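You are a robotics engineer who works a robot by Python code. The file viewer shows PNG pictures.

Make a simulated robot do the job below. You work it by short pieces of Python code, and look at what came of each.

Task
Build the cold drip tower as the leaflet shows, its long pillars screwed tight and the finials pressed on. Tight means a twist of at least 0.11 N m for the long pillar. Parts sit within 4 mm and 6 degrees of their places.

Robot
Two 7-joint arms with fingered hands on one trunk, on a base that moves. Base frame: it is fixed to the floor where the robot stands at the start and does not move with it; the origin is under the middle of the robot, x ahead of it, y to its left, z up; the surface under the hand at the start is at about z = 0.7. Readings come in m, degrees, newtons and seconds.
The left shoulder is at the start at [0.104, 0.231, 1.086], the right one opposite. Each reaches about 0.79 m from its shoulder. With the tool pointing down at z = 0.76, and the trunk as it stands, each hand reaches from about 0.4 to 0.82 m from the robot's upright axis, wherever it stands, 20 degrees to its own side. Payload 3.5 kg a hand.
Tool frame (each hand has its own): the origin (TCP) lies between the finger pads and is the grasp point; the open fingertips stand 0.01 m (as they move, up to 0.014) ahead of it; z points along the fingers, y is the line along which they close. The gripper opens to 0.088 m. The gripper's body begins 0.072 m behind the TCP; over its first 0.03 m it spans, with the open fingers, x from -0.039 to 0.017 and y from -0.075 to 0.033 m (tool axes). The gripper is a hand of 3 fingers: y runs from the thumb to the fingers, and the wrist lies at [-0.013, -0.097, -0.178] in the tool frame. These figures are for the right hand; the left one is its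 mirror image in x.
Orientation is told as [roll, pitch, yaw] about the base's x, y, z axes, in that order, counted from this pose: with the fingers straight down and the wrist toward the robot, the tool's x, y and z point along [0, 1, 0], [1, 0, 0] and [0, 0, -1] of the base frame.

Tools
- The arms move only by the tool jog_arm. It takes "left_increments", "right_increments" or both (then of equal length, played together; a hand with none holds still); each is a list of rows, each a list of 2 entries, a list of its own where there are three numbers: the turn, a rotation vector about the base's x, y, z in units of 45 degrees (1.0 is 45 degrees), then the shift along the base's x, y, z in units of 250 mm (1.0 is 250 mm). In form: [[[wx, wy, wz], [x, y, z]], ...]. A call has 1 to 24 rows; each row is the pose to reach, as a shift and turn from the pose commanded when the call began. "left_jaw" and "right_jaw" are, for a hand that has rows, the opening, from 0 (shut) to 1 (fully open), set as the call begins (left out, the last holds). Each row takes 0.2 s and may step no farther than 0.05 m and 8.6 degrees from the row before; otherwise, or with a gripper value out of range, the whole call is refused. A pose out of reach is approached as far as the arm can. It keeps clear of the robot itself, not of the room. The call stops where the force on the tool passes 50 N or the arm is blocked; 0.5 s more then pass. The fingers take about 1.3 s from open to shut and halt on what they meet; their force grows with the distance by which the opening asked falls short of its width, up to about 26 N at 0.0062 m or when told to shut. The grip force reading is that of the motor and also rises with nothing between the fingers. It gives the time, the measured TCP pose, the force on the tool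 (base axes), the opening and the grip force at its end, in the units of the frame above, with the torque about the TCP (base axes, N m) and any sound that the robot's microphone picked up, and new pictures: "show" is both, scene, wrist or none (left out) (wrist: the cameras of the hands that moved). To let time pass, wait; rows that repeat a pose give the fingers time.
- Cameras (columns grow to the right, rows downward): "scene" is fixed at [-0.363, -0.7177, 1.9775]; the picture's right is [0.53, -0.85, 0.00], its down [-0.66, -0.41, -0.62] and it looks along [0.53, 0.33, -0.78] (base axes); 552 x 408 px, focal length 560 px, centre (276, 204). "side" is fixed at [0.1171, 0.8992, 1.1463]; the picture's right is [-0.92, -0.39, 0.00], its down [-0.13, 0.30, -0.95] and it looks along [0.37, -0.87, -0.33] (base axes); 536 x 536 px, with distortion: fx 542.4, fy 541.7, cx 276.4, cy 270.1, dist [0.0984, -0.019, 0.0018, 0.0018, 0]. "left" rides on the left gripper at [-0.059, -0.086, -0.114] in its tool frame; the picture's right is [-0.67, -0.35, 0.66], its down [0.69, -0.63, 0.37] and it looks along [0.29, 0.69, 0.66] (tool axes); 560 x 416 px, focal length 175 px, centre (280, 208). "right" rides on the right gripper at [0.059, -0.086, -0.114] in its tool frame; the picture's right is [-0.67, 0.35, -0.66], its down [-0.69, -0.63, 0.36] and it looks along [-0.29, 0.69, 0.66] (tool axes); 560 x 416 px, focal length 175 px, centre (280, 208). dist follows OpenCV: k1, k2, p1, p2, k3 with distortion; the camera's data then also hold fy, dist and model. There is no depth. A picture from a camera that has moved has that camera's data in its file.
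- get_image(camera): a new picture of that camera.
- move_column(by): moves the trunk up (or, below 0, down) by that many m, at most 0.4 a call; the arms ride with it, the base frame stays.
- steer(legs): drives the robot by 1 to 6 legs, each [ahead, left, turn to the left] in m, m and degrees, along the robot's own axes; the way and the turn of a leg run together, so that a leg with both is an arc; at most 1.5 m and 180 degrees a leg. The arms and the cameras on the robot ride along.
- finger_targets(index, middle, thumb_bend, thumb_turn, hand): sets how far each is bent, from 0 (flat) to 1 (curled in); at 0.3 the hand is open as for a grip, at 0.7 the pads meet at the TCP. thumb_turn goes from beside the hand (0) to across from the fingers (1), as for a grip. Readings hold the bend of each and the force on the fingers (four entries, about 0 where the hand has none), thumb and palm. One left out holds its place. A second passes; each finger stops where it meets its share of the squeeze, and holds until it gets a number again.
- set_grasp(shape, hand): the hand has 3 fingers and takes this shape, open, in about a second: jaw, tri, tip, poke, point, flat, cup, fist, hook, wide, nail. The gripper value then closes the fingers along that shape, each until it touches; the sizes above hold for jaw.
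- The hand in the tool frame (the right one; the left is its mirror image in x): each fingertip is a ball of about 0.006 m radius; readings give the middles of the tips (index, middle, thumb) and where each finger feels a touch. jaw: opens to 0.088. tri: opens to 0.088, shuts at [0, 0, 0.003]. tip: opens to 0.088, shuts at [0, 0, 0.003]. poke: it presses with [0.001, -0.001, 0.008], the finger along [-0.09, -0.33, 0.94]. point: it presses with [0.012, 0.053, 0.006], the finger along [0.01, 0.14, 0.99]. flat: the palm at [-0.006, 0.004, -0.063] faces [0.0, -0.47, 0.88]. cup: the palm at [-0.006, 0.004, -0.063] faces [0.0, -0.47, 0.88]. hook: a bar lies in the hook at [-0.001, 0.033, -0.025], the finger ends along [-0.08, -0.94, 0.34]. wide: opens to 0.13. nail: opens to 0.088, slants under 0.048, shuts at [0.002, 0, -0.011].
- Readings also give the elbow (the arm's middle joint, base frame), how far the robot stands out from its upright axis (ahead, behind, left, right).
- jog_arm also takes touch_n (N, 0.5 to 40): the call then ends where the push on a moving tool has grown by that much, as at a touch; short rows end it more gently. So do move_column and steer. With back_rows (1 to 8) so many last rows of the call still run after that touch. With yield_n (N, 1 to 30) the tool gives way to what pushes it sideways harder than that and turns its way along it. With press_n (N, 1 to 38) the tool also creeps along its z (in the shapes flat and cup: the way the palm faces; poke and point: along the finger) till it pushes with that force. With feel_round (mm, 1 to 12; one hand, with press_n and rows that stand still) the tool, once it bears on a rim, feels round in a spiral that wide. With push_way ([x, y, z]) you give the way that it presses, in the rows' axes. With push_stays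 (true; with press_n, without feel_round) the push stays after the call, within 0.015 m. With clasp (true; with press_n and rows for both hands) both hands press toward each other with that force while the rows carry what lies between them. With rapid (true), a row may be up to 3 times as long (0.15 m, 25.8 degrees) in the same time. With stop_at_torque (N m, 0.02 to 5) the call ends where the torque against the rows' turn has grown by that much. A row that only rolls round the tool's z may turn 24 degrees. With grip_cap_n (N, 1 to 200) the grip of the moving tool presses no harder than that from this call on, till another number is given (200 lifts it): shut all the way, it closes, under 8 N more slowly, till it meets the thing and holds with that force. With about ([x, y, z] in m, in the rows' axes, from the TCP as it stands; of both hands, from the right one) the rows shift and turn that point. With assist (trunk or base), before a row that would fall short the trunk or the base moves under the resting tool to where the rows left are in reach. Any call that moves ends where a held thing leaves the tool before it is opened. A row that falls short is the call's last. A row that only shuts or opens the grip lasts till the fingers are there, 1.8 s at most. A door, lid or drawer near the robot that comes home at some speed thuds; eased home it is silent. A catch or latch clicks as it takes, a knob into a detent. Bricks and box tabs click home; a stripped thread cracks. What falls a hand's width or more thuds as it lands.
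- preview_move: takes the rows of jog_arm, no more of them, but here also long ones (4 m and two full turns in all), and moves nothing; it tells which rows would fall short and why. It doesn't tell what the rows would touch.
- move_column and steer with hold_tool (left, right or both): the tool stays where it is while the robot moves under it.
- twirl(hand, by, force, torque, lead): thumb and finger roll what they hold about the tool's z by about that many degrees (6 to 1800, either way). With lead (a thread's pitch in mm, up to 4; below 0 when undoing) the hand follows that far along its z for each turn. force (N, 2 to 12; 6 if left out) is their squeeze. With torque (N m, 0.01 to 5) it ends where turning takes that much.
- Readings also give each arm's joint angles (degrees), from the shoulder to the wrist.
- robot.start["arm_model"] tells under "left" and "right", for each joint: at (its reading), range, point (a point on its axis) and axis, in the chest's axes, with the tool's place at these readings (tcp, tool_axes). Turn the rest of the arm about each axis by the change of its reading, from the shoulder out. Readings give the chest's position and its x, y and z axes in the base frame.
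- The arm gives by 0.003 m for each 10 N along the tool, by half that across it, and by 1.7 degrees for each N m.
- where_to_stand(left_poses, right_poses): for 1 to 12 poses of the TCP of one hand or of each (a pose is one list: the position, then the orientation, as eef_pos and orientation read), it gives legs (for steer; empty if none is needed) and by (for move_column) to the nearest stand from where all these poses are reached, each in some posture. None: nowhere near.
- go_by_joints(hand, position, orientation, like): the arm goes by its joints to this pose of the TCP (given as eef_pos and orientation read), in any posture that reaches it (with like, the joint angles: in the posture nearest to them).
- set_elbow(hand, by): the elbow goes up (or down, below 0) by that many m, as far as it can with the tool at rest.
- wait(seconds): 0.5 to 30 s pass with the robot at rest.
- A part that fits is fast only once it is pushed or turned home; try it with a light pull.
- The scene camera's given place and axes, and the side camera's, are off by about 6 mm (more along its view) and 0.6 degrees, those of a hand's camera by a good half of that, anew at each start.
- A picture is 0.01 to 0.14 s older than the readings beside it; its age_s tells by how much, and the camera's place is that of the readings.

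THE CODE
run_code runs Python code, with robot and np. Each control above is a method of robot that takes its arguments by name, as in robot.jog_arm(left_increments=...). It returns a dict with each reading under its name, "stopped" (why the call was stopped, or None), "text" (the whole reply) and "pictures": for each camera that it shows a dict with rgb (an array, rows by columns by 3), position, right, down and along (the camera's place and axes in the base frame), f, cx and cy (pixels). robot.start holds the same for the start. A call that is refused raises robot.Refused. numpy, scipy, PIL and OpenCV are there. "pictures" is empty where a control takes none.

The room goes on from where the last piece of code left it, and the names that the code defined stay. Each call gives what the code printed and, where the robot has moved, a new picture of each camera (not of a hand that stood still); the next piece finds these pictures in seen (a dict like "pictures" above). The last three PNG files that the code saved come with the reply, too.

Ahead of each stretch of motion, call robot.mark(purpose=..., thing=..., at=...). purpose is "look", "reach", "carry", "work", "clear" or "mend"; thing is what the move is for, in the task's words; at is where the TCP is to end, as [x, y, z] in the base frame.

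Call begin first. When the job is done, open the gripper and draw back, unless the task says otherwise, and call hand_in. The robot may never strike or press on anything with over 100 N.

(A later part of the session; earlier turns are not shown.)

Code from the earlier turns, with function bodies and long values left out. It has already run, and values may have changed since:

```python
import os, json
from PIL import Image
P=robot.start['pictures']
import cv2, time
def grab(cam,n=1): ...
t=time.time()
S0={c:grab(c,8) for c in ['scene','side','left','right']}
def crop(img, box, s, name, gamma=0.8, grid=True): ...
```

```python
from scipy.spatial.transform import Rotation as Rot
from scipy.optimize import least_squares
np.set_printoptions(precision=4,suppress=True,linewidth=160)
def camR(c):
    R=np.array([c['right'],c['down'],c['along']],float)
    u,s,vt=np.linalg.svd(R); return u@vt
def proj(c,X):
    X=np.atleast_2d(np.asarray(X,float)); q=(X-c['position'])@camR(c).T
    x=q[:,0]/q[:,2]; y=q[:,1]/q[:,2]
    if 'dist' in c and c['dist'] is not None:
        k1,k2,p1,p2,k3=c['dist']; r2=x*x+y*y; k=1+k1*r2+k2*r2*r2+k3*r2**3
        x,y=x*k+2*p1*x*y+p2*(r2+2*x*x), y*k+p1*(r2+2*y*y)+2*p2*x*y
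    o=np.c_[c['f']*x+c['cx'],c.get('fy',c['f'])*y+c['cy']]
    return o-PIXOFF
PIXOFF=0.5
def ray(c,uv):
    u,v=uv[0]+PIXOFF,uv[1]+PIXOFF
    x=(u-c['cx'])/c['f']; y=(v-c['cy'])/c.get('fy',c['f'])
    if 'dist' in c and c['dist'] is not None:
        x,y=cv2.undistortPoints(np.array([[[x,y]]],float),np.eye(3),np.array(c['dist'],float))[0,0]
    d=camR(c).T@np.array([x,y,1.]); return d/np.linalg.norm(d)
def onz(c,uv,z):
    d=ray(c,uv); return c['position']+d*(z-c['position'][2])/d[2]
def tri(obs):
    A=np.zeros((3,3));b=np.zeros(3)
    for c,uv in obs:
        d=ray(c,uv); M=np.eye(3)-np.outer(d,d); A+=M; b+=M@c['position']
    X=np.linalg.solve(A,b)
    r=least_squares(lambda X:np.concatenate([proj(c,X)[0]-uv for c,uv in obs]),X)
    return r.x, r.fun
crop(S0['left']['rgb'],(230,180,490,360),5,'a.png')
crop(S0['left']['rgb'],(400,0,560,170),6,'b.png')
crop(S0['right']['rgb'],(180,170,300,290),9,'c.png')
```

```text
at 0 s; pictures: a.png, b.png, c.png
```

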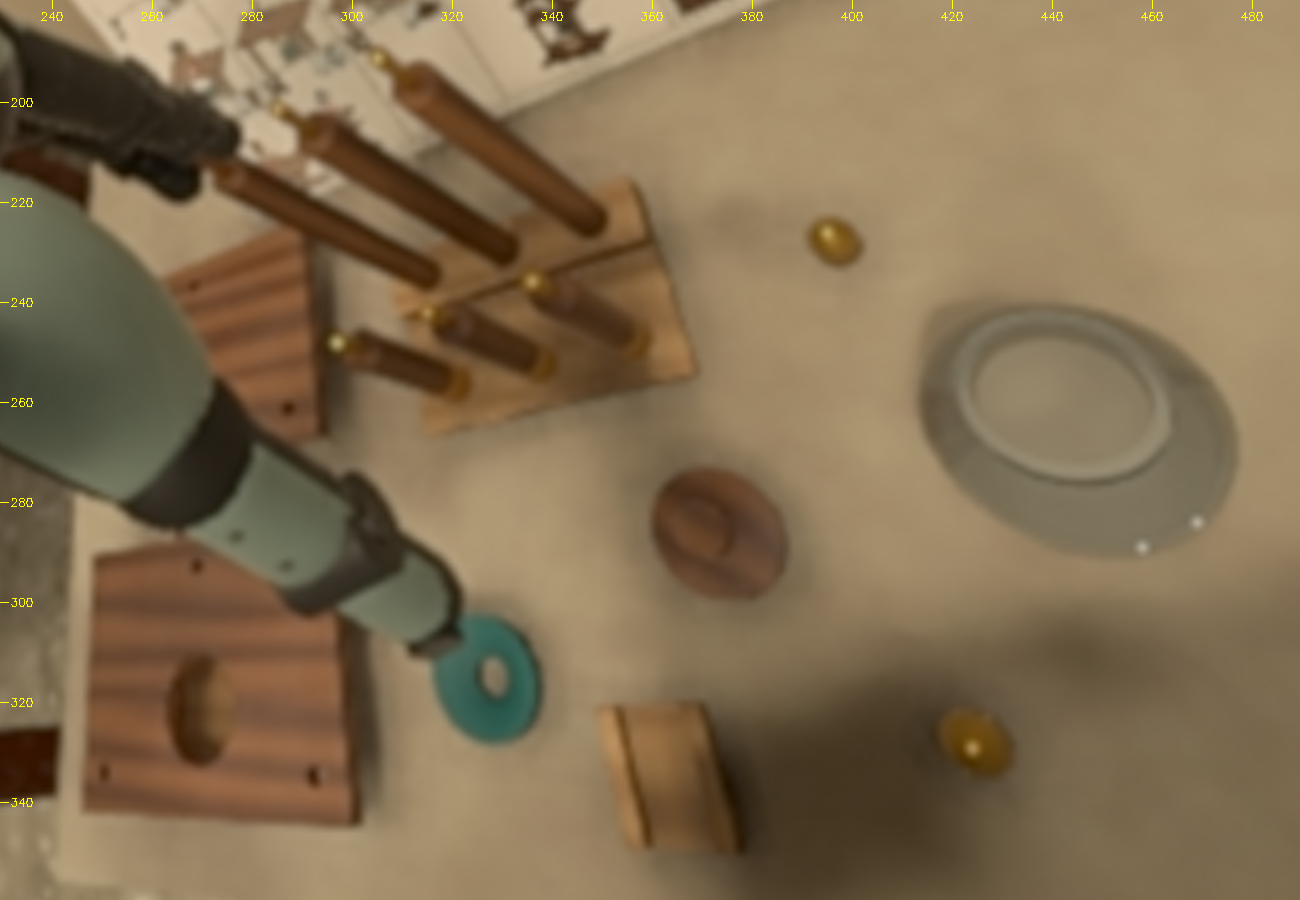

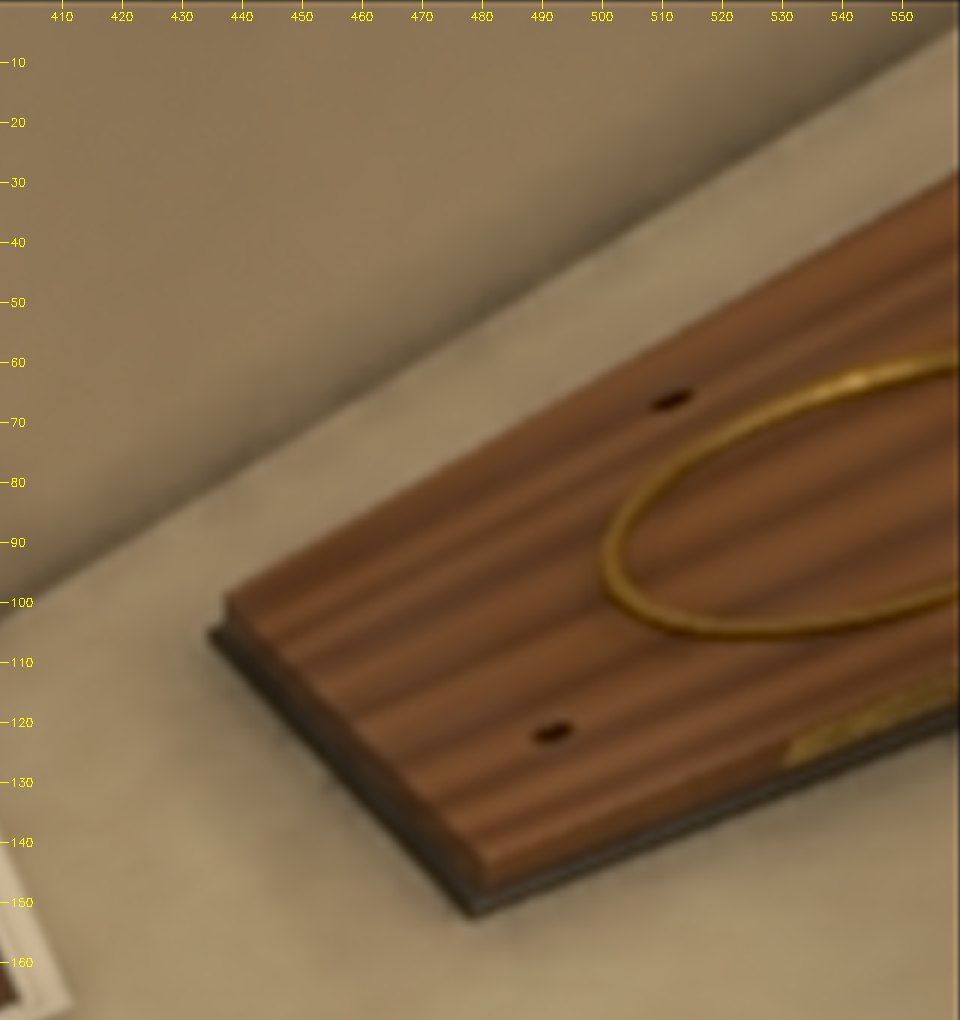

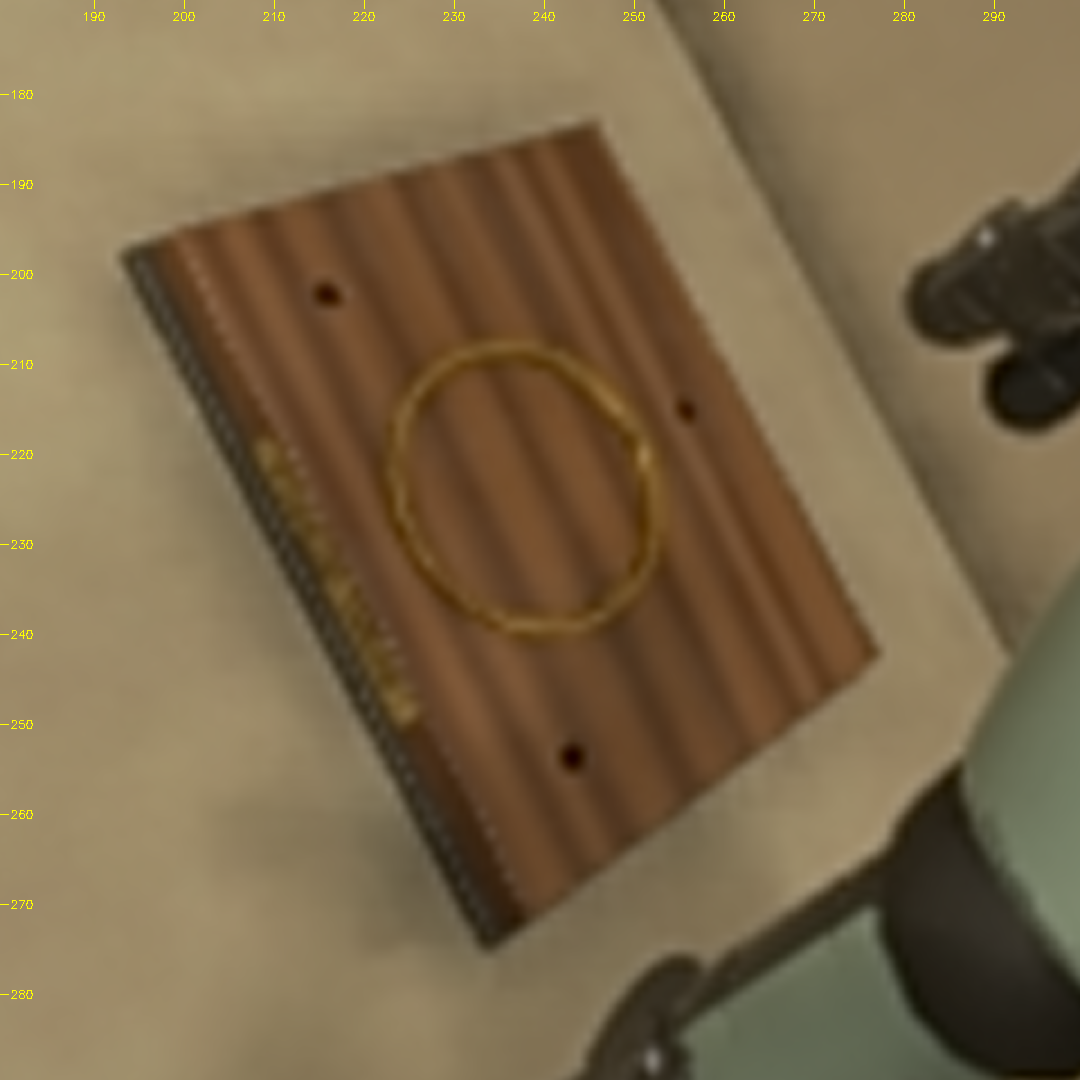

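```python
def blob(c,uv,r=3.0,dark=True,it=4):
    g=np.asarray(c['rgb'],float).mean(2)
    u,v=uv
    for i in range(it):
        x0,y0=int(round(u)),int(round(v)); R=int(np.ceil(r))+2
        sub=g[y0-R:y0+R+1,x0-R:x0+R+1]
        yy,xx=np.mgrid[y0-R:y0+R+1,x0-R:x0+R+1]
        d=np.hypot(xx-u,yy-v)
        bg=np.median(sub[(d>r)&(d<r+2)])
        w=(bg-sub) if dark else (sub-bg)
        w=np.clip(w-0.3*w[d<=r].max(),0,None)*(d<=r)
        u,v=(w*xx).sum()/w.sum(),(w*yy).sum()/w.sum()
    return np.array([u,v])
IM={'scene0':('scene',S0['scene']),'side0':('side',S0['side']),'left0':('left',S0['left']),'right0':('right',S0['right'])}
OBS=[]  # (image, point, uv, sigma)
def addobs(im,pt,uv,sig=0.5,r=None):
    uv=np.array(uv,float)
    if r: uv=blob(IM[im][1],uv,r)
    OBS[:]=[o for o in OBS if not(o[0]==im and o[1]==pt)]
    OBS.append((im,pt,uv,sig))
H={'bL':dict(scene0=(348,200.2),right0=(215.9,202.2),left0=(491.6,121.6),side0=(299,249)),
'bB':dict(scene0=(393.3,201.3),right0=(255.8,215.1),left0=(511.5,66.2),side0=(292.4,235.2)),
'bR':dict(scene0=(384.6,237),right0=(243.1,253.6),side0=(338,237.6)),
'mB':dict(scene0=(174.2,114.2),side0=(142.6,355),left0=(268.8,292.8)),
'mR':dict(scene0=(157,141.4),side0=(222.7,361),left0=(292.2,334.6)),
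'mL':dict(side0=(130.4,401.3),left0=(250.2,334.2)),
'tL':dict(scene0=(183.6,92.3),side0=(71.6,354.8)),
'tR':dict(scene0=(207.2,118.3),side0=(159,324.4),left0=(287.3,261.2)),
'tB':dict(scene0=(222,93),side0=(89.3,320),left0=(268.2,236.6))}
for p,d in H.items():
    for im,uv in d.items():
        r=4 if (im=='side0' and p[0]!='b') or (im=='left0' and p[0]=='b') else 2.5
        addobs(im,p,uv,0.3,r); print(p,im,uv,OBS[-1][2])
C={'bcBL':dict(scene0=(375.3,174),right0=(245.8,183),left0=(437.3,99.5),side0=(257,242)),
'bcBR':dict(scene0=(427.7,223.3),right0=(277.3,242.2),side0=(312,227)),
'bcFLb':dict(scene0=(328.8,203.6),right0=(193,198),left0=(478.5,152.7),side0=(299.5,265)),
'bcFRb':dict(scene0=(381.3,258.5),right0=(233.7,275.3),side0=(357,246.5)),
'lfTL':dict(scene0=(276.2,17.7),side0=(45.0,175.5),left0=(225.5,156.5)),
'lfTR':dict(scene0=(364,90.2),side0=(219.5,156.8),left0=(355,38.6),right0=(280.3,98.3)),
'lfBR':dict(side0=(260.5,272),left0=(411.5,167.5),right0=(187,162.5)),
'rackFR':dict(scene0=(239,170.3),side0=(262.2,310),left0=(369,254.5),right0=(66,105)),
'rackFL':dict(scene0=(213,141.8),side0=(202.5,331.5),left0=(314.5,267),right0=(33.6,41.5)),
'mcBR':dict(scene0=(194,130.7),side0=(188,333)),
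'mcBL':dict(scene0=(164.8,96.5),side0=(76.3,374),left0=(248.3,290.6)),
'mcFR':dict(scene0=(155,148.2),side0=(240.8,362.3),left0=(301,344.2)),
'mcFL':dict(side0=(124,414.5),left0=(246,341.5)),
'tcFL':dict(scene0=(176,91.3),side0=(64.5,364)),
'tcFR':dict(scene0=(205.8,124.6),side0=(174.8,325.3),left0=(293.5,266.8)),
}
for p,d in C.items():
    for im,uv in d.items(): addobs(im,p,uv,0.7)
CORR={k:np.zeros(6) for k in ['scene','side','left','right']}
def corr(c,name,x=None):
    x=CORR[name] if x is None else x
    R=camR(c); c2=dict(c)
    R2=Rot.from_rotvec(x[:3]).as_matrix().T@R
    c2['right'],c2['down'],c2['along']=R2
    c2['position']=np.array(c['position'])+R.T@x[3:]
    return c2
KNOWN={}  # point -> (xyz, sigma)
PTS={}
def BA(verbose=True,extra=None):
    pts=sorted({o[1] for o in OBS}); 
    pts=[p for p in pts if p in KNOWN or sum(o[1]==p for o in OBS)>1]
    X0=[]
    for p in pts:
        if p in KNOWN: X0.append(KNOWN[p][0])
        else: X0.append(tri([(corr(IM[o[0]][1],IM[o[0]][0]),o[2]) for o in OBS if o[1]==p])[0])
    names=list(CORR); idx={p:i for i,p in enumerate(pts)}
    byim={}
    for o in OBS:
        if o[1] in idx: byim.setdefault(o[0],[]).append(o)
    def res(x):
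        X=x[24:].reshape(-1,3); out=[]
        for im,os_ in byim.items():
            n=IM[im][0]; c=corr(IM[im][1],n,x[6*names.index(n):6*names.index(n)+6])
            out.append(((proj(c,X[[idx[o[1]] for o in os_]])-np.array([o[2] for o in os_]))/np.array([o[3] for o in os_])[:,None]).ravel())
        for i,n in enumerate(names):
            k=1 if n in('scene','side') else 0.55
            out.append(x[6*i:6*i+6]/(k*np.array([0.007,0.007,0.007,0.004,0.004,0.007])))
        for p in pts:
            if p in KNOWN: out.append((X[idx[p]]-KNOWN[p][0])/KNOWN[p][1])
        if extra: out.append(extra({p:X[idx[p]] for p in pts}))
        return np.concatenate(out)
    r=least_squares(res,np.r_[np.concatenate([CORR[n] for n in names]),np.ravel(X0)],x_scale=0.003,loss='soft_l1',f_scale=2)
    for i,n in enumerate(names): CORR[n]=r.x[6*i:6*i+6]
    cov=np.linalg.inv(r.jac.T@r.jac); sd=np.sqrt(np.diag(cov))
    for p in pts: PTS[p]=r.x[24+3*idx[p]:27+3*idx[p]]
    if verbose:
        for n in names: print(n,np.degrees(CORR[n][:3]),CORR[n][3:]*1000)
        for p in pts:
            print(p,PTS[p],(sd[24+3*idx[p]:27+3*idx[p]]*1000).round(1),' '.join(f"{o[0]}:{np.linalg.norm(proj(corr(IM[o[0]][1],IM[o[0]][0]),PTS[p])[0]-o[2]):.1f}" for o in OBS if o[1]==p))
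    return r
def lev(P):
    return np.array([P['bL'][2]-P['bR'][2],P['bL'][2]-P['bB'][2],P['mL'][2]-P['mR'][2],P['mL'][2]-P['mB'][2],P['tL'][2]-P['tR'][2],P['tL'][2]-P['tB'][2],P['bcBL'][2]-P['bL'][2],P['bcBR'][2]-P['bL'][2],P['bcFLb'][2]-P['bcFRb'][2]])/0.0004
r=BA(extra=lev)
```

```text
bL scene0 (348, 200.2) [347.7504 200.2977]
bL right0 (215.9, 202.2) [215.8854 202.3976]
bL left0 (491.6, 121.6) [491.7625 121.8069]
bL side0 (299, 249) [298.7335 249.0545]
bB scene0 (393.3, 201.3) [393.2828 201.4126]
bB right0 (255.8, 215.1) [255.781  215.0673]
bB left0 (511.5, 66.2) [511.4444  66.3159]
bB side0 (292.4, 235.2) [292.0151 235.4655]
bR scene0 (384.6, 237) [384.5014 237.0195]
bR right0 (243.1, 253.6) [243.1927 253.6752]
bR side0 (338, 237.6) [337.8755 237.6385]
mB scene0 (174.2, 114.2) [174.1317 114.4347]
mB side0 (142.6, 355) [142.4905 355.1013]
mB left0 (268.8, 292.8) [268.8812 292.603 ]
mR scene0 (157, 141.4) [157.0572 141.585 ]
mR side0 (222.7, 361) [222.5979 361.0527]
mR left0 (292.2, 334.6) [292.1486 334.7244]
mL side0 (130.4, 401.3) [130.2917 401.4321]
mL left0 (250.2, 334.2) [250.4065 334.1126]
tL scene0 (183.6, 92.3) [183.44   92.341]
tL side0 (71.6, 354.8) [ 71.3727 354.857 ]
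tR scene0 (207.2, 118.3) [207.1238 118.517 ]
tR side0 (159, 324.4) [159.1269 324.6758]
tR left0 (287.3, 261.2) [287.2216 261.2078]
tB scene0 (222, 93) [221.9333  93.1295]
tB side0 (89.3, 320) [ 89.3035 320.3547]
tB left0 (268.2, 236.6) [268.1777 236.6119]
scene [-0.2671 -0.3494  0.5667] [-1.7429  1.8982  0.6243]
side [-0.3113  0.0122 -0.089 ] [ 0.2929  2.1263 -1.8212]
left [ 0.3767 -0.0236 -0.1196] [-0.245  -2.0209 -7.5208]
right [ 0.1298 -0.1847 -0.0825] [-1.1703 -0.8659  3.173 ]
bB [ 0.6424 -0.471   0.7304] [3.5 2.5 3.6] scene0:0.0 right0:0.0 left0:0.1 side0:0.2
bL [ 0.5798 -0.3588  0.7303] [3.2 2.2 3.5] scene0:0.1 right0:0.1 left0:0.1 side0:0.1
bR [ 0.5175 -0.5017  0.7303] [3.1 2.5 3.6] scene0:0.1 right0:0.2 side0:0.1
bcBL [ 0.7091 -0.3815  0.7302] [3.8 2.6 3.6] scene0:0.6 right0:0.4 left0:0.8 side0:0.6
bcBR [ 0.6217 -0.5824  0.7303] [3.8 3.2 3.6] scene0:0.3 right0:0.4 side0:0.1
bcFLb [ 0.5589 -0.311   0.7055] [3.2 2.3 3.7] scene0:0.1 right0:0.3 left0:0.3 side0:0.4
bcFRb [ 0.4671 -0.5195  0.7055] [3.2 2.8 3.7] scene0:0.1 right0:0.1 side0:0.1
lfBR [ 0.6303 -0.229   0.7031] [3.4 2.4 3.8] side0:0.2 left0:0.0 right0:0.2
lfTL [0.9352 0.0954 0.9641] [4.3 2.9 3.1] scene0:0.2 side0:0.1 left0:0.3
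lfTR [ 0.7658 -0.2887  0.965 ] [3.8 2.3 3. ] scene0:0.3 side0:0.6 left0:0.2 right0:0.6
mB [0.6019 0.2801 0.7361] [3.  2.8 3.1] scene0:0.0 side0:0.1 left0:0.1
mL [0.5393 0.3929 0.7361] [3.  3.1 3.1] side0:0.0 left0:0.0
mR [0.4772 0.2499 0.7362] [2.7 2.7 3.1] scene0:0.1 side0:0.0 left0:0.1
mcBL [0.6565 0.3625 0.7353] [3.4 3.3 3.4] scene0:0.3 side0:0.2 left0:0.2
mcBR [0.5791 0.183  0.7339] [3.2 3.1 3.4] scene0:0.6 side0:0.3
mcFL [0.5302 0.4182 0.7344] [3.2 3.5 3.3] side0:0.1 left0:0.3
mcFR [0.4521 0.2379 0.7334] [2.8 2.8 3.2] scene0:0.5 side0:0.1 left0:0.3
rackFL [0.5892 0.1197 0.7066] [3.  2.7 3.3] scene0:0.3 side0:0.2 left0:0.6 right0:0.3
rackFR [ 0.5299 -0.0161  0.7053] [2.9 2.4 3.4] scene0:0.7 side0:0.1 left0:0.3 right0:0.1
tB [0.7669 0.2076 0.7359] [3.5 2.8 3.2] scene0:0.1 side0:0.1 left0:0.1
tL [0.7038 0.3205 0.736 ] [3.4 3.  3.2] scene0:0.1 side0:0.1
tR [0.6415 0.1772 0.7361] [3.1 2.6 3.2] scene0:0.1 side0:0.1 left0:0.0
tcFL [0.6944 0.3453 0.7352] [3.8 3.4 3.5] scene0:0.2 side0:0.1
tcFR [0.6164 0.1663 0.7347] [3.2 2.8 3.4] scene0:0.4 side0:0.1 left0:0.5
at 0 s; pictures: none, as the robot has not moved
```

```python
def cam(im): return corr(IM[im][1],IM[im][0])
YAW=np.radians(-23.65); U=np.array([np.cos(YAW),np.sin(YAW),0]); V=np.array([-np.sin(YAW),np.cos(YAW),0]); Z=np.array([0,0,1.])
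def T(p): p=np.asarray(p); return np.array([p@U,p@V,p[2]])
def W(u,v,z): return u*U+v*V+z*Z
def t3(**k):
    X,r=tri([(cam(im),np.array(uv,float)) for im,uv in k.items()]); return X,r
for p in PTS: print(p,T(PTS[p]))
L={'long1':dict(scene0=(235,81.5),side0=(180.5,207.5)),
'long2':dict(scene0=(244.5,90.8),side0=(202.5,203.3),left0=(285.5,201.3)),
'long3':dict(scene0=(254,101),side0=(223.5,199.8),left0=(305.3,191)),
'short1':dict(scene0=(220.5,116.3),side0=(203.2,265.8),left0=(297,248.2)),
'short2':dict(scene0=(228.7,125.5),side0=(224.7,260),left0=(315.4,242.3),right0=(55.3,16.3)),
'short3':dict(scene0=(238,135.5),side0=(244.8,254.5),left0=(336,236),right0=(68.6,41)),
'fin1':dict(scene0=(263.3,178.8),side0=(274.5,292.3),left0=(396.6,228),right0=(109.7,135.5)),
'fin2':dict(side0=(334,322.5),left0=(424.8,328.2)),
'fin3':dict(scene0=(306.4,251.5),side0=(372.5,268),right0=(141.8,261)),
'mat':dict(side0=(386.5,285.3),right0=(61,256.5)),
'carafe_top':dict(scene0=(243.7,185.5),side0=(321.3,263),left0=(442,258.5),right0=(40,126)),
'teal':dict(scene0=(182.8,157.8),side0=(251,344.5),left0=(327,315.3)),
'woodlid_top':dict(scene0=(216.4,172.5),side0=(281.8,309),left0=(369.6,284.8)),
'valve_top':dict(scene0=(322.6,274),side0=(409.3,242.8),right0=(153.8,322.8)),
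'globe_top':dict(scene0=(403.2,295),side0=(421.2,198.3),right0=(270,379)),
'jar_top':dict(scene0=(313,330.5),side0=(475.5,240.3)),
'white_top':dict(scene0=(470,275.3),side0=(355.8,221.3),right0=(297,298.5)),
'disp_top':dict(scene0=(352.5,292),right0=(195,345),side0=(414,238)),
}
for k,d in L.items():
    X,r=t3(**d); print(k,X,T(X),r.round(1))
for uv in [(112,118),(160,192),(273,352),(313,404),(530,294),(455,355),(395,165)]: print(uv,T(onz(cam('scene0'),uv,0.70)))
for uv in [(92,482),(400,321),(352,215)]: print(uv,T(onz(cam('side0'),uv,0.70)))
```

```text
bB [ 0.7773 -0.1738  0.7304]
bL [ 0.675  -0.0961  0.7303]
bR [ 0.6753 -0.2519  0.7303]
bcBL [ 0.8026 -0.065   0.7302]
bcBR [ 0.8032 -0.2841  0.7303]
bcFLb [ 0.6367 -0.0606  0.7055]
bcFRb [ 0.6363 -0.2885  0.7055]
lfBR [0.6692 0.0431 0.7031]
lfTL [0.8184 0.4625 0.9641]
lfTR [0.8173 0.0427 0.965 ]
mB [0.439  0.498  0.7361]
mL [0.3364 0.5763 0.7361]
mR [0.3369 0.4203 0.7362]
mcBL [0.4559 0.5953 0.7353]
mcBR [0.4571 0.3999 0.7339]
mcFL [0.3179 0.5958 0.7344]
mcFR [0.3187 0.3993 0.7334]
rackFL [0.4917 0.346  0.7066]
rackFR [0.4918 0.1978 0.7053]
tB [0.6192 0.4978 0.7359]
tL [0.5161 0.5759 0.736 ]
tR [0.5165 0.4197 0.7361]
tcFL [0.4976 0.5948 0.7352]
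tcFR [0.4979 0.3996 0.7347]
long1 [0.6567 0.065  0.9218] [0.5755 0.323  0.9218] [-0.1  0.3 -0.1 -0.2]
long2 [0.637  0.0178 0.9212] [0.5764 0.2718 0.9212] [ 0.3  0.6  0.3  0.2 -0.8 -0.2]
long3 [ 0.6164 -0.0275  0.9211] [0.5757 0.2221 0.9211] [ 0.2  0.1  0.1  0.1 -0.2  0. ]
short1 [0.5997 0.0882 0.8225] [0.5139 0.3213 0.8225] [-0.5 -0.2  0.4  0.3 -0.2 -0.6]
short2 [0.5793 0.0429 0.8229] [0.5135 0.2717 0.8229] [-0.1  0.   0.4  0.1 -0.7 -0.2 -0.   0.2]
short3 [ 0.5594 -0.0025  0.8233] [0.5134 0.2221 0.8233] [-0.4 -0.3  0.4 -0.1 -0.7 -0.4 -0.2  0.6]
fin1 [ 0.538  -0.101   0.7106] [0.5334 0.1233 0.7106] [ 0.1 -0.1  0.4  0.2 -0.2 -0.2 -0.  -0.1]
fin2 [ 0.3764 -0.006   0.7098] [0.3472 0.1455 0.7098] [ 0.2  0.  -0.1 -0.1]
fin3 [ 0.3805 -0.3381  0.7114] [ 0.4842 -0.1571  0.7114] [-0.1 -0.5  0.4  0.3  0.2  0.1]
mat [ 0.3266 -0.2479  0.707 ] [ 0.3986 -0.0961  0.707 ] [ 0.8  0.1  0.2 -0.5]
carafe_top [ 0.4345 -0.1037  0.7909] [0.4396 0.0793 0.7909] [-0.3 -1.1  0.9 -0.1 -0.3  0.6  0.5  0.4]
teal [0.4751 0.1509 0.7176] [0.3746 0.3288 0.7176] [ 0.   0.5  0.5  0.1 -0.9 -0.4]
woodlid_top [0.4723 0.0211 0.7318] [0.4242 0.2088 0.7318] [ 0.1 -0.3  0.   0.1  0.1  0. ]
valve_top [ 0.3118 -0.4213  0.761 ] [ 0.4546 -0.2609  0.761 ] [-0.4  0.1  0.4 -0.   0.3 -0.2]
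globe_top [ 0.321  -0.6247  0.8324] [ 0.5446 -0.4434  0.8324] [ 0.5 -0.3  0.4 -0.1 -0.4 -0.1]
jar_top [ 0.1647 -0.4778  0.7681] [ 0.3425 -0.3716  0.7681] [ 0.3 -0.4  0.4  0.3]
white_top [ 0.5278 -0.7383  0.7197] [ 0.7796 -0.4646  0.7197] [-0.3  0.5  0.5  0.2  0.8 -0.9]
disp_top [ 0.3133 -0.507   0.7497] [ 0.4904 -0.3387  0.7497] [ 0.2 -0.4  0.  -0.1  0.5  0.3]
(112, 118) [0.2765 0.6401 0.7   ]
(160, 192) [0.2596 0.2642 0.7   ]
(273, 352) [ 0.2511 -0.3374  0.7   ]
(313, 404) [ 0.2551 -0.4911  0.7   ]
(530, 294) [ 0.8784 -0.5851  0.7   ]
(455, 355) [ 0.6021 -0.5918  0.7   ]
(395, 165) [ 0.8976 -0.0551  0.7   ]
(92, 482) [0.271  0.6641 0.7   ]
(400, 321) [0.2786 0.0305 0.7   ]
(352, 215) [ 0.8953 -0.5877  0.7   ]
at 0 s; pictures: none, as the robot has not moved
```

```python
def rect(c,O,ex,ey,xr,yr,res,gamma=0.75,tick=0.01,label=None):
    # image of the plane O+x*ex+y*ey ; y up
    xs=np.arange(xr[0],xr[1],res); ys=np.arange(yr[1],yr[0],-res)
    X,Y=np.meshgrid(xs,ys); Pw=O+X.reshape(-1,1)*ex+Y.reshape(-1,1)*ey
    uv=proj(c,Pw).astype(np.float32)
    a=(np.clip(np.asarray(c['rgb'],float)/255,0,1)**gamma*255).astype(np.float32)
    b=cv2.remap(a,uv[:,0].reshape(X.shape),uv[:,1].reshape(X.shape),cv2.INTER_CUBIC)
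    b=np.ascontiguousarray(np.clip(b,0,255).astype(np.uint8))
    for x in np.arange(np.ceil(xr[0]/tick),xr[1]/tick)*tick:
        i=int(round((x-xr[0])/res)); cv2.line(b,(i,0),(i,8),(255,255,0),1); cv2.putText(b,f"{x*1000:.0f}",(i-10,20),0,0.35,(255,255,0),1)
        for y in np.arange(np.ceil(yr[0]/tick),yr[1]/tick)*tick:
            j=int(round((yr[1]-y)/res)); 
            if 0<=i<b.shape[1] and 0<=j<b.shape[0]: cv2.circle(b,(i,j),1,(0,255,255),-1)
    for y in np.arange(np.ceil(yr[0]/tick),yr[1]/tick)*tick:
        j=int(round((yr[1]-y)/res)); cv2.line(b,(0,j),(8,j),(255,255,0),1); cv2.putText(b,f"{y*1000:.0f}",(10,j+4),0,0.35,(255,255,0),1)
    if label: cv2.putText(b,label,(40,b.shape[0]-8),0,0.5,(255,255,255),1)
    return b
def sideview(c,P,w,zr,res,label=None,**k):
    d=np.array(P)-c['position']; d[2]=0; d/=np.linalg.norm(d); ex=np.cross(d,Z)
    return rect(c,np.array([P[0],P[1],0.]),ex,Z,(-w,w),zr,res,label=label,**k)
def topview(c,P,w,res,label=None,**k):
    # right = -V, up = U
    return rect(c,np.array(P,float),-V,U,(-w,w),(-w,w),res,label=label,**k)
def tile(ims,name,ncol=3):
    h=max(i.shape[0] for i in ims); w=max(i.shape[1] for i in ims)
    nr=(len(ims)+ncol-1)//ncol; o=np.zeros((nr*h,min(ncol,len(ims))*w,3),np.uint8)
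    for k,i in enumerate(ims): o[(k//ncol)*h:(k//ncol)*h+i.shape[0],(k%ncol)*w:(k%ncol)*w+i.shape[1]]=i
    Image.fromarray(o).save(name)
OBJ={k:t3(**d)[0] for k,d in L.items()}
cs=cam('side0')
tile([sideview(cs,OBJ[k],0.055,(0.68,0.78),0.00025,k) for k in ['fin2','teal','woodlid_top','valve_top','jar_top','white_top']],'a.png')
tile([sideview(cs,OBJ[k],0.06,(0.68,0.85),0.00027,k) for k in ['carafe_top','globe_top','short1']],'b.png')
tile([sideview(cs,OBJ[k],0.06,(0.68,0.94),0.00027,k) for k in ['long1','long3','mat']],'c.png')
```

```text
at 0 s; pictures: a.png, b.png, c.png
```

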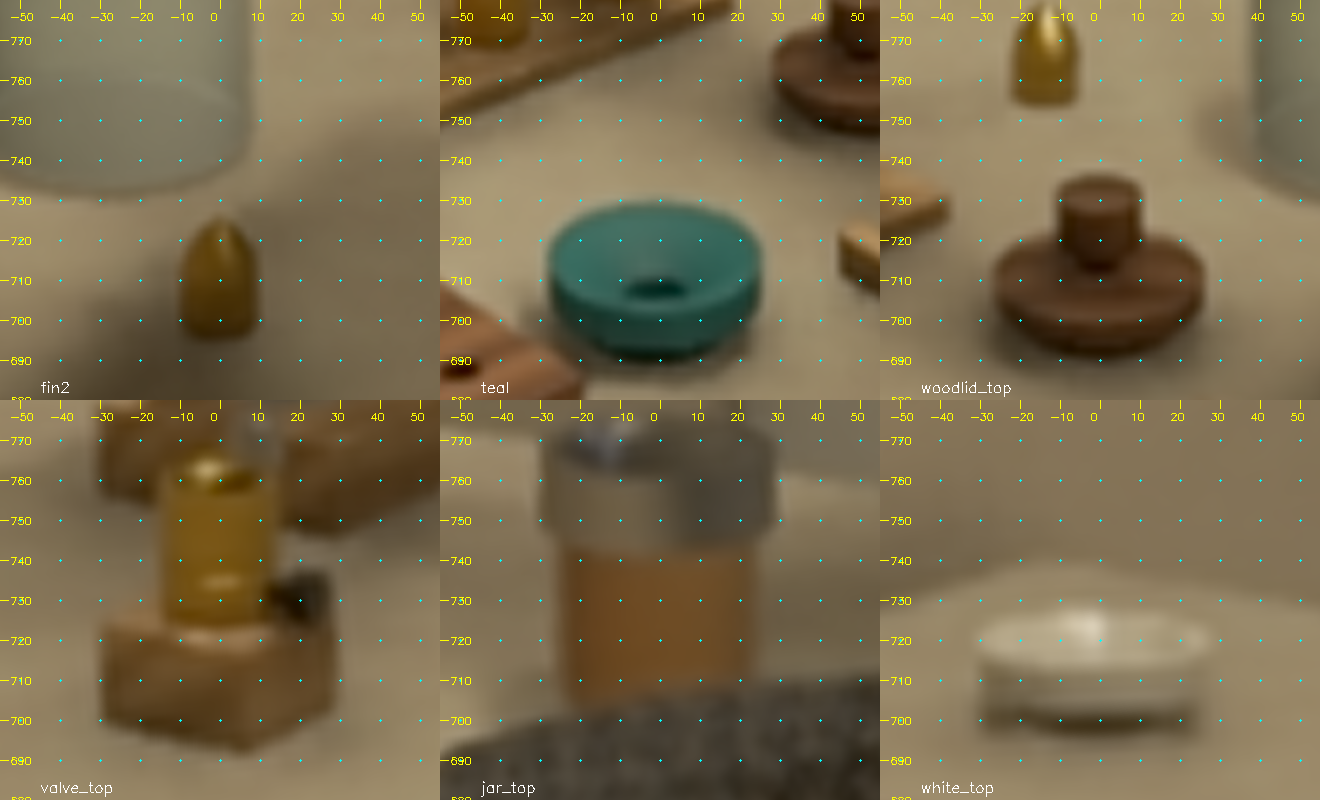

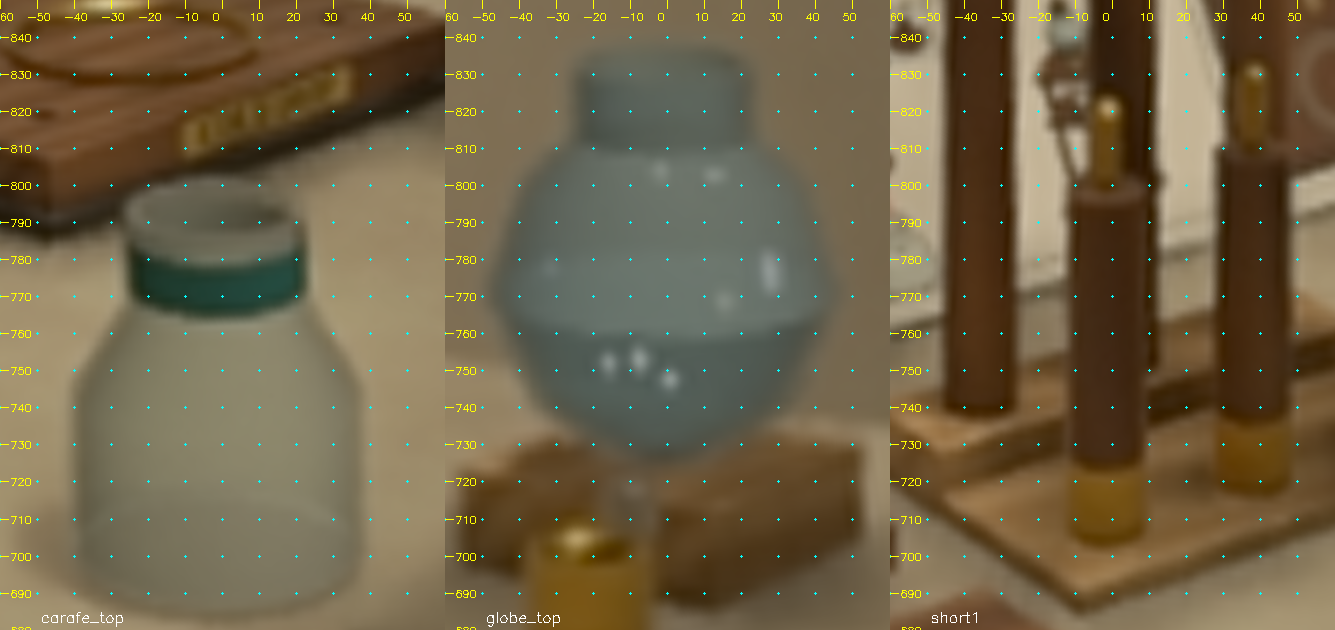

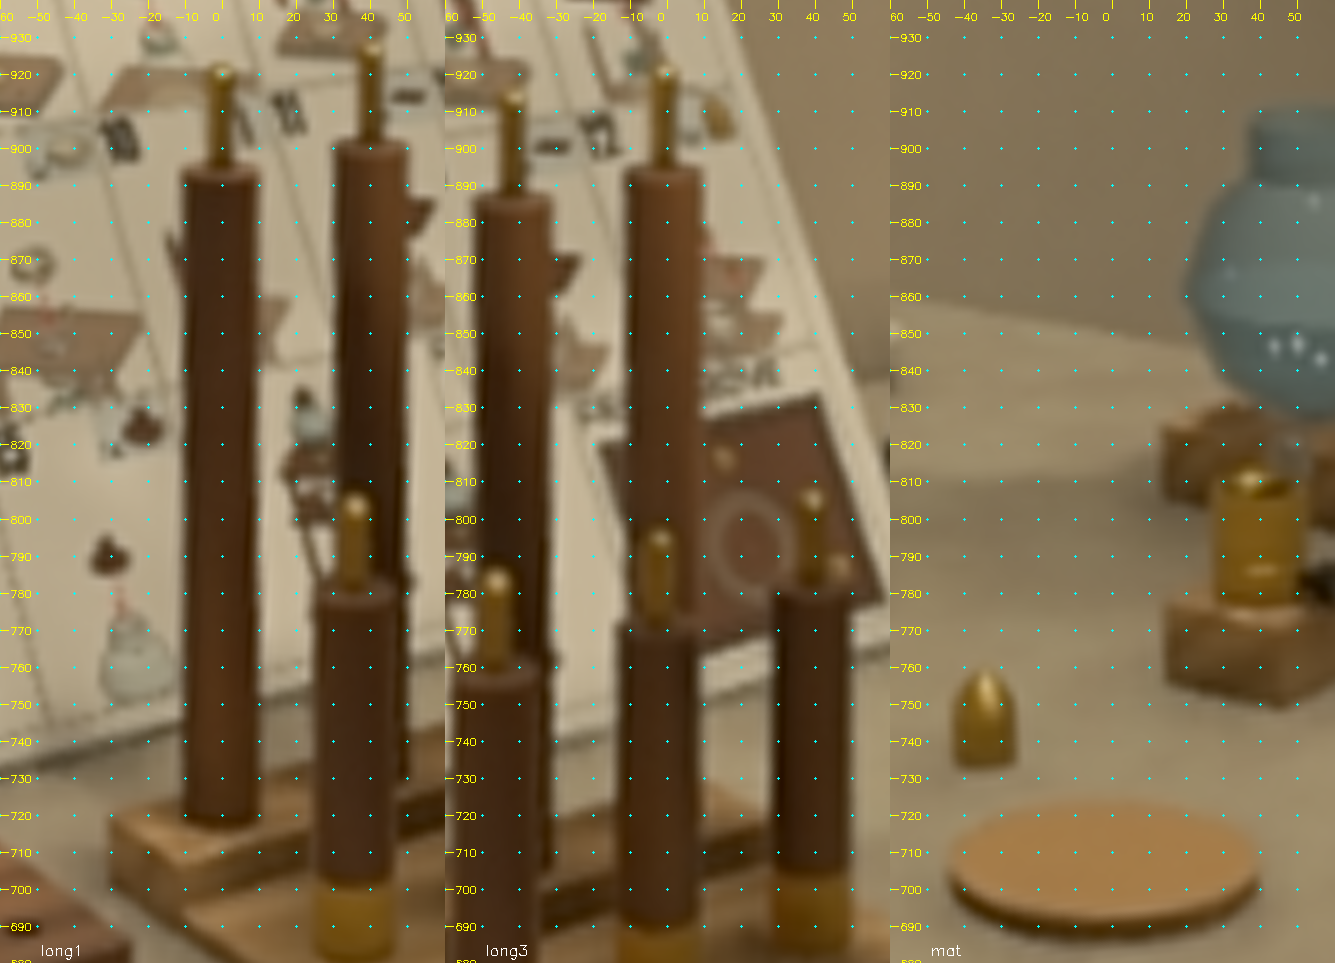

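```python
bc=(PTS['bL']+PTS['bR'])/2+0.028*U
tile([topview(cam(i),bc+[0,0,0.003],0.07,0.00025,i) for i in ['scene0','right0','left0','side0']],'a.png',2)
tile([topview(cam('right0'),[*OBJ['mat'][:2],0.706],0.055,0.00025,'mat'),topview(cam('side0'),[*OBJ['mat'][:2],0.706],0.055,0.00025,'mat'),
topview(cam('right0'),[*OBJ['valve_top'][:2],0.761],0.055,0.00025,'valve'),topview(cam('right0'),[*OBJ['disp_top'][:2],0.704],0.055,0.00025,'disp'),
topview(cam('scene0'),[*OBJ['jar_top'][:2],0.768],0.055,0.00025,'jar'),topview(cam('scene0'),[*OBJ['white_top'][:2],0.72],0.055,0.00025,'white')],'b.png')
mc=(PTS['mL']+PTS['mR'])/2+0.028*U; tc=(PTS['tL']+PTS['tR'])/2+0.028*U
tile([topview(cam('side0'),mc,0.12,0.0004,'mid'),topview(cam('side0'),tc,0.12,0.0004,'top'),topview(cam('left0'),mc,0.12,0.0004,'mid'),topview(cam('scene0'),mc,0.12,0.0004,'mid')],'c.png',2)
```

```text
at 0 s; pictures: a.png, b.png, c.png
```

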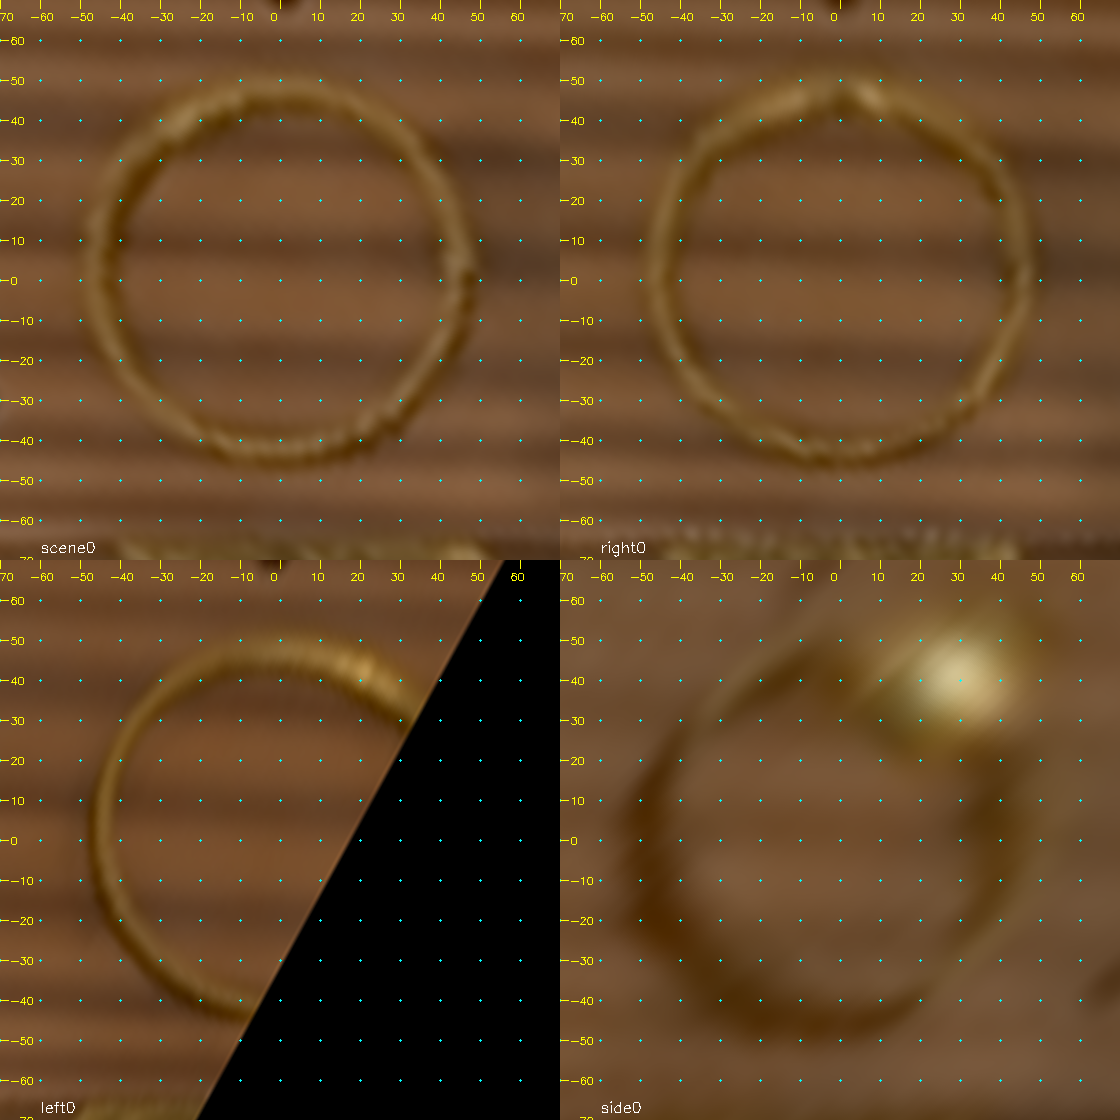

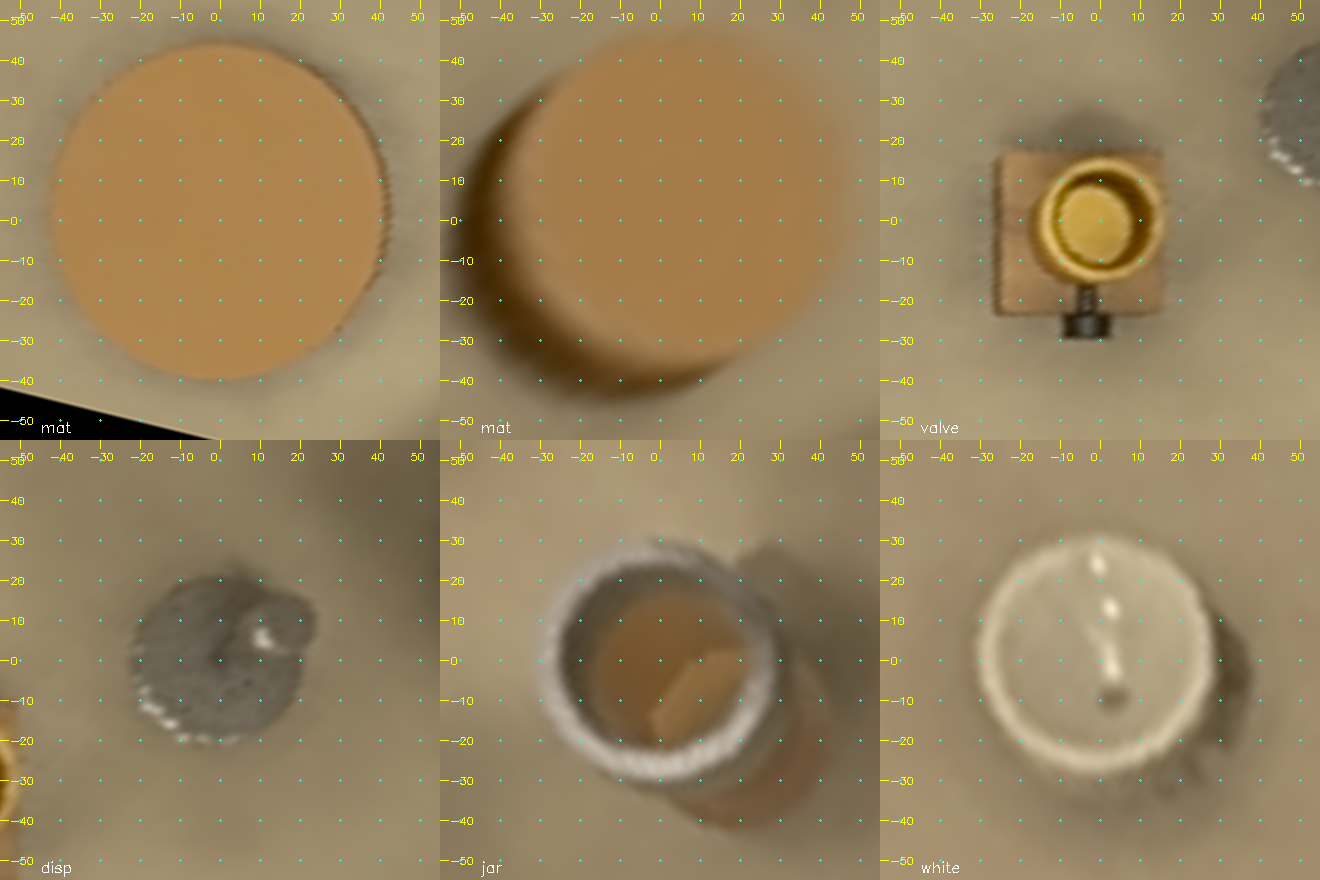

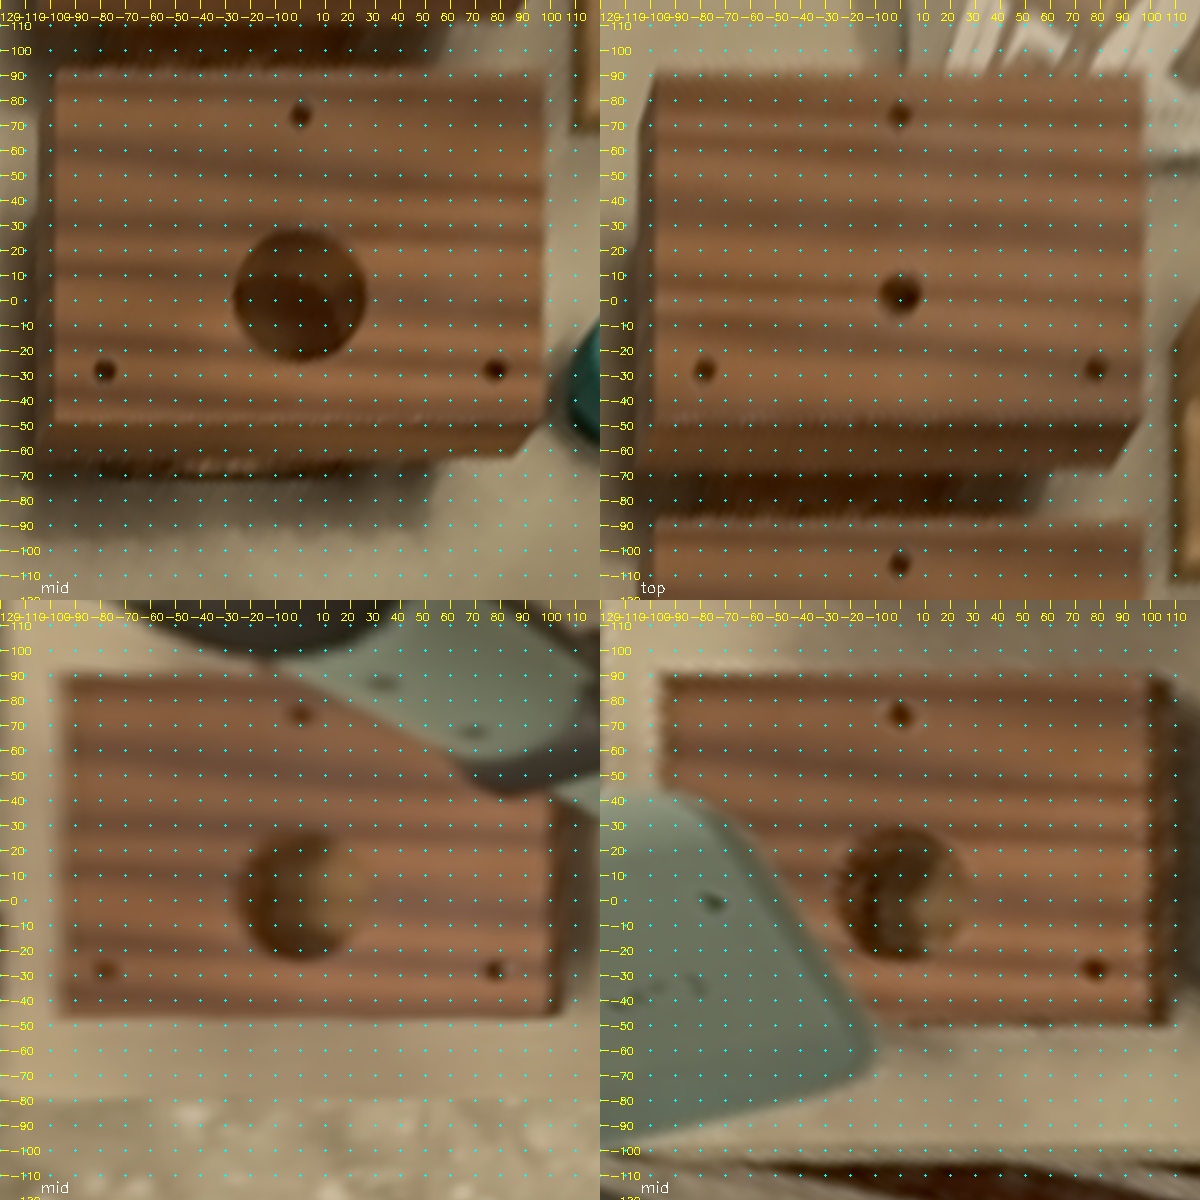

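```python
R0=np.array([[0,1,0],[1,0,0],[0,0,-1.]]).T
def Rof(o): return Rot.from_euler('xyz',o,degrees=True).as_matrix()@R0
def oof(R): return Rot.from_matrix(R@R0.T).as_euler('xyz',degrees=True)
def tipsW(st,h): return np.array(st[h+'_eef_pos'])+np.array(st[h+'_fingertips'])@Rof(st[h+'_orientation']).T
def sphere_pts(c,X,r):
    d=X-c['position']; d/=np.linalg.norm(d); a=np.cross(d,[0.1,0.2,1]); a/=np.linalg.norm(a); b=np.cross(d,a)
    t=np.linspace(0,2*np.pi,40); return X+r*(np.outer(np.cos(t),a)+np.outer(np.sin(t),b))
def circ(X,r,R=np.eye(3),n=60):
    t=np.linspace(0,2*np.pi,n); return np.array(X)+r*(np.outer(np.cos(t),R[:,0])+np.outer(np.sin(t),R[:,1]))
def view(c,box,s,curves=(),name=None,gamma=0.7,dots=True):
    b=crop(c['rgb'],box,s,'/tmp/x.png',gamma=gamma); b=np.ascontiguousarray(b)
    cols=[(255,0,0),(0,255,0),(0,255,255),(255,0,255),(255,255,0)]
    for k,cv_ in enumerate(curves):
        uv=(proj(c,cv_)-[int(box[0]),int(box[1])]+0.5)*s-0.5
        for p in uv:
            if np.all(np.abs(p)<1e4): cv2.circle(b,(int(round(p[0])),int(round(p[1]))),1 if len(uv)>1 else 2,cols[k%5],-1)
    if name: Image.fromarray(b).save(name)
    return b
def around(c,X,half,s,curves=(),**k):
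    u,v=proj(c,X)[0]; return view(c,(int(u)-half,int(v)-half,int(u)+half,int(v)+half),s,curves,**k)
st=robot.start
ims=[]
for im,h in [('right0','right'),('left0','left'),('side0','left'),('side0','right'),('scene0','left')]:
    c=cam(im); tp=tipsW(st,h); cu=[sphere_pts(c,x,0.006) for x in tp]
    ims.append(around(c,tp[2],16,10,cu,gamma=0.55)); ims.append(around(c,tp[:2].mean(0),16,10,cu,gamma=0.55))
tile(ims,'a.png',4)
crop(S0['side']['rgb'],(240,30,430,160),6,'b.png',gamma=0.6)
for h in ['left','right']:
    c=S0[h]; R=Rof(st[h+'_orientation']); print(h,R.T@(c['position']-st[h+'_eef_pos']),camR(c)@R)
```

```text
left [-0.0592 -0.0864 -0.1148] [[-0.6692 -0.3467  0.6572]
 [ 0.6845 -0.6319  0.3636]
 [ 0.2892  0.6932  0.6602]]
right [ 0.0589 -0.0846 -0.1125] [[-0.667   0.3472 -0.6592]
 [-0.6862 -0.6309  0.3621]
 [-0.2902  0.6938  0.6591]]
at 0 s; pictures: x.png, a.png, b.png
```

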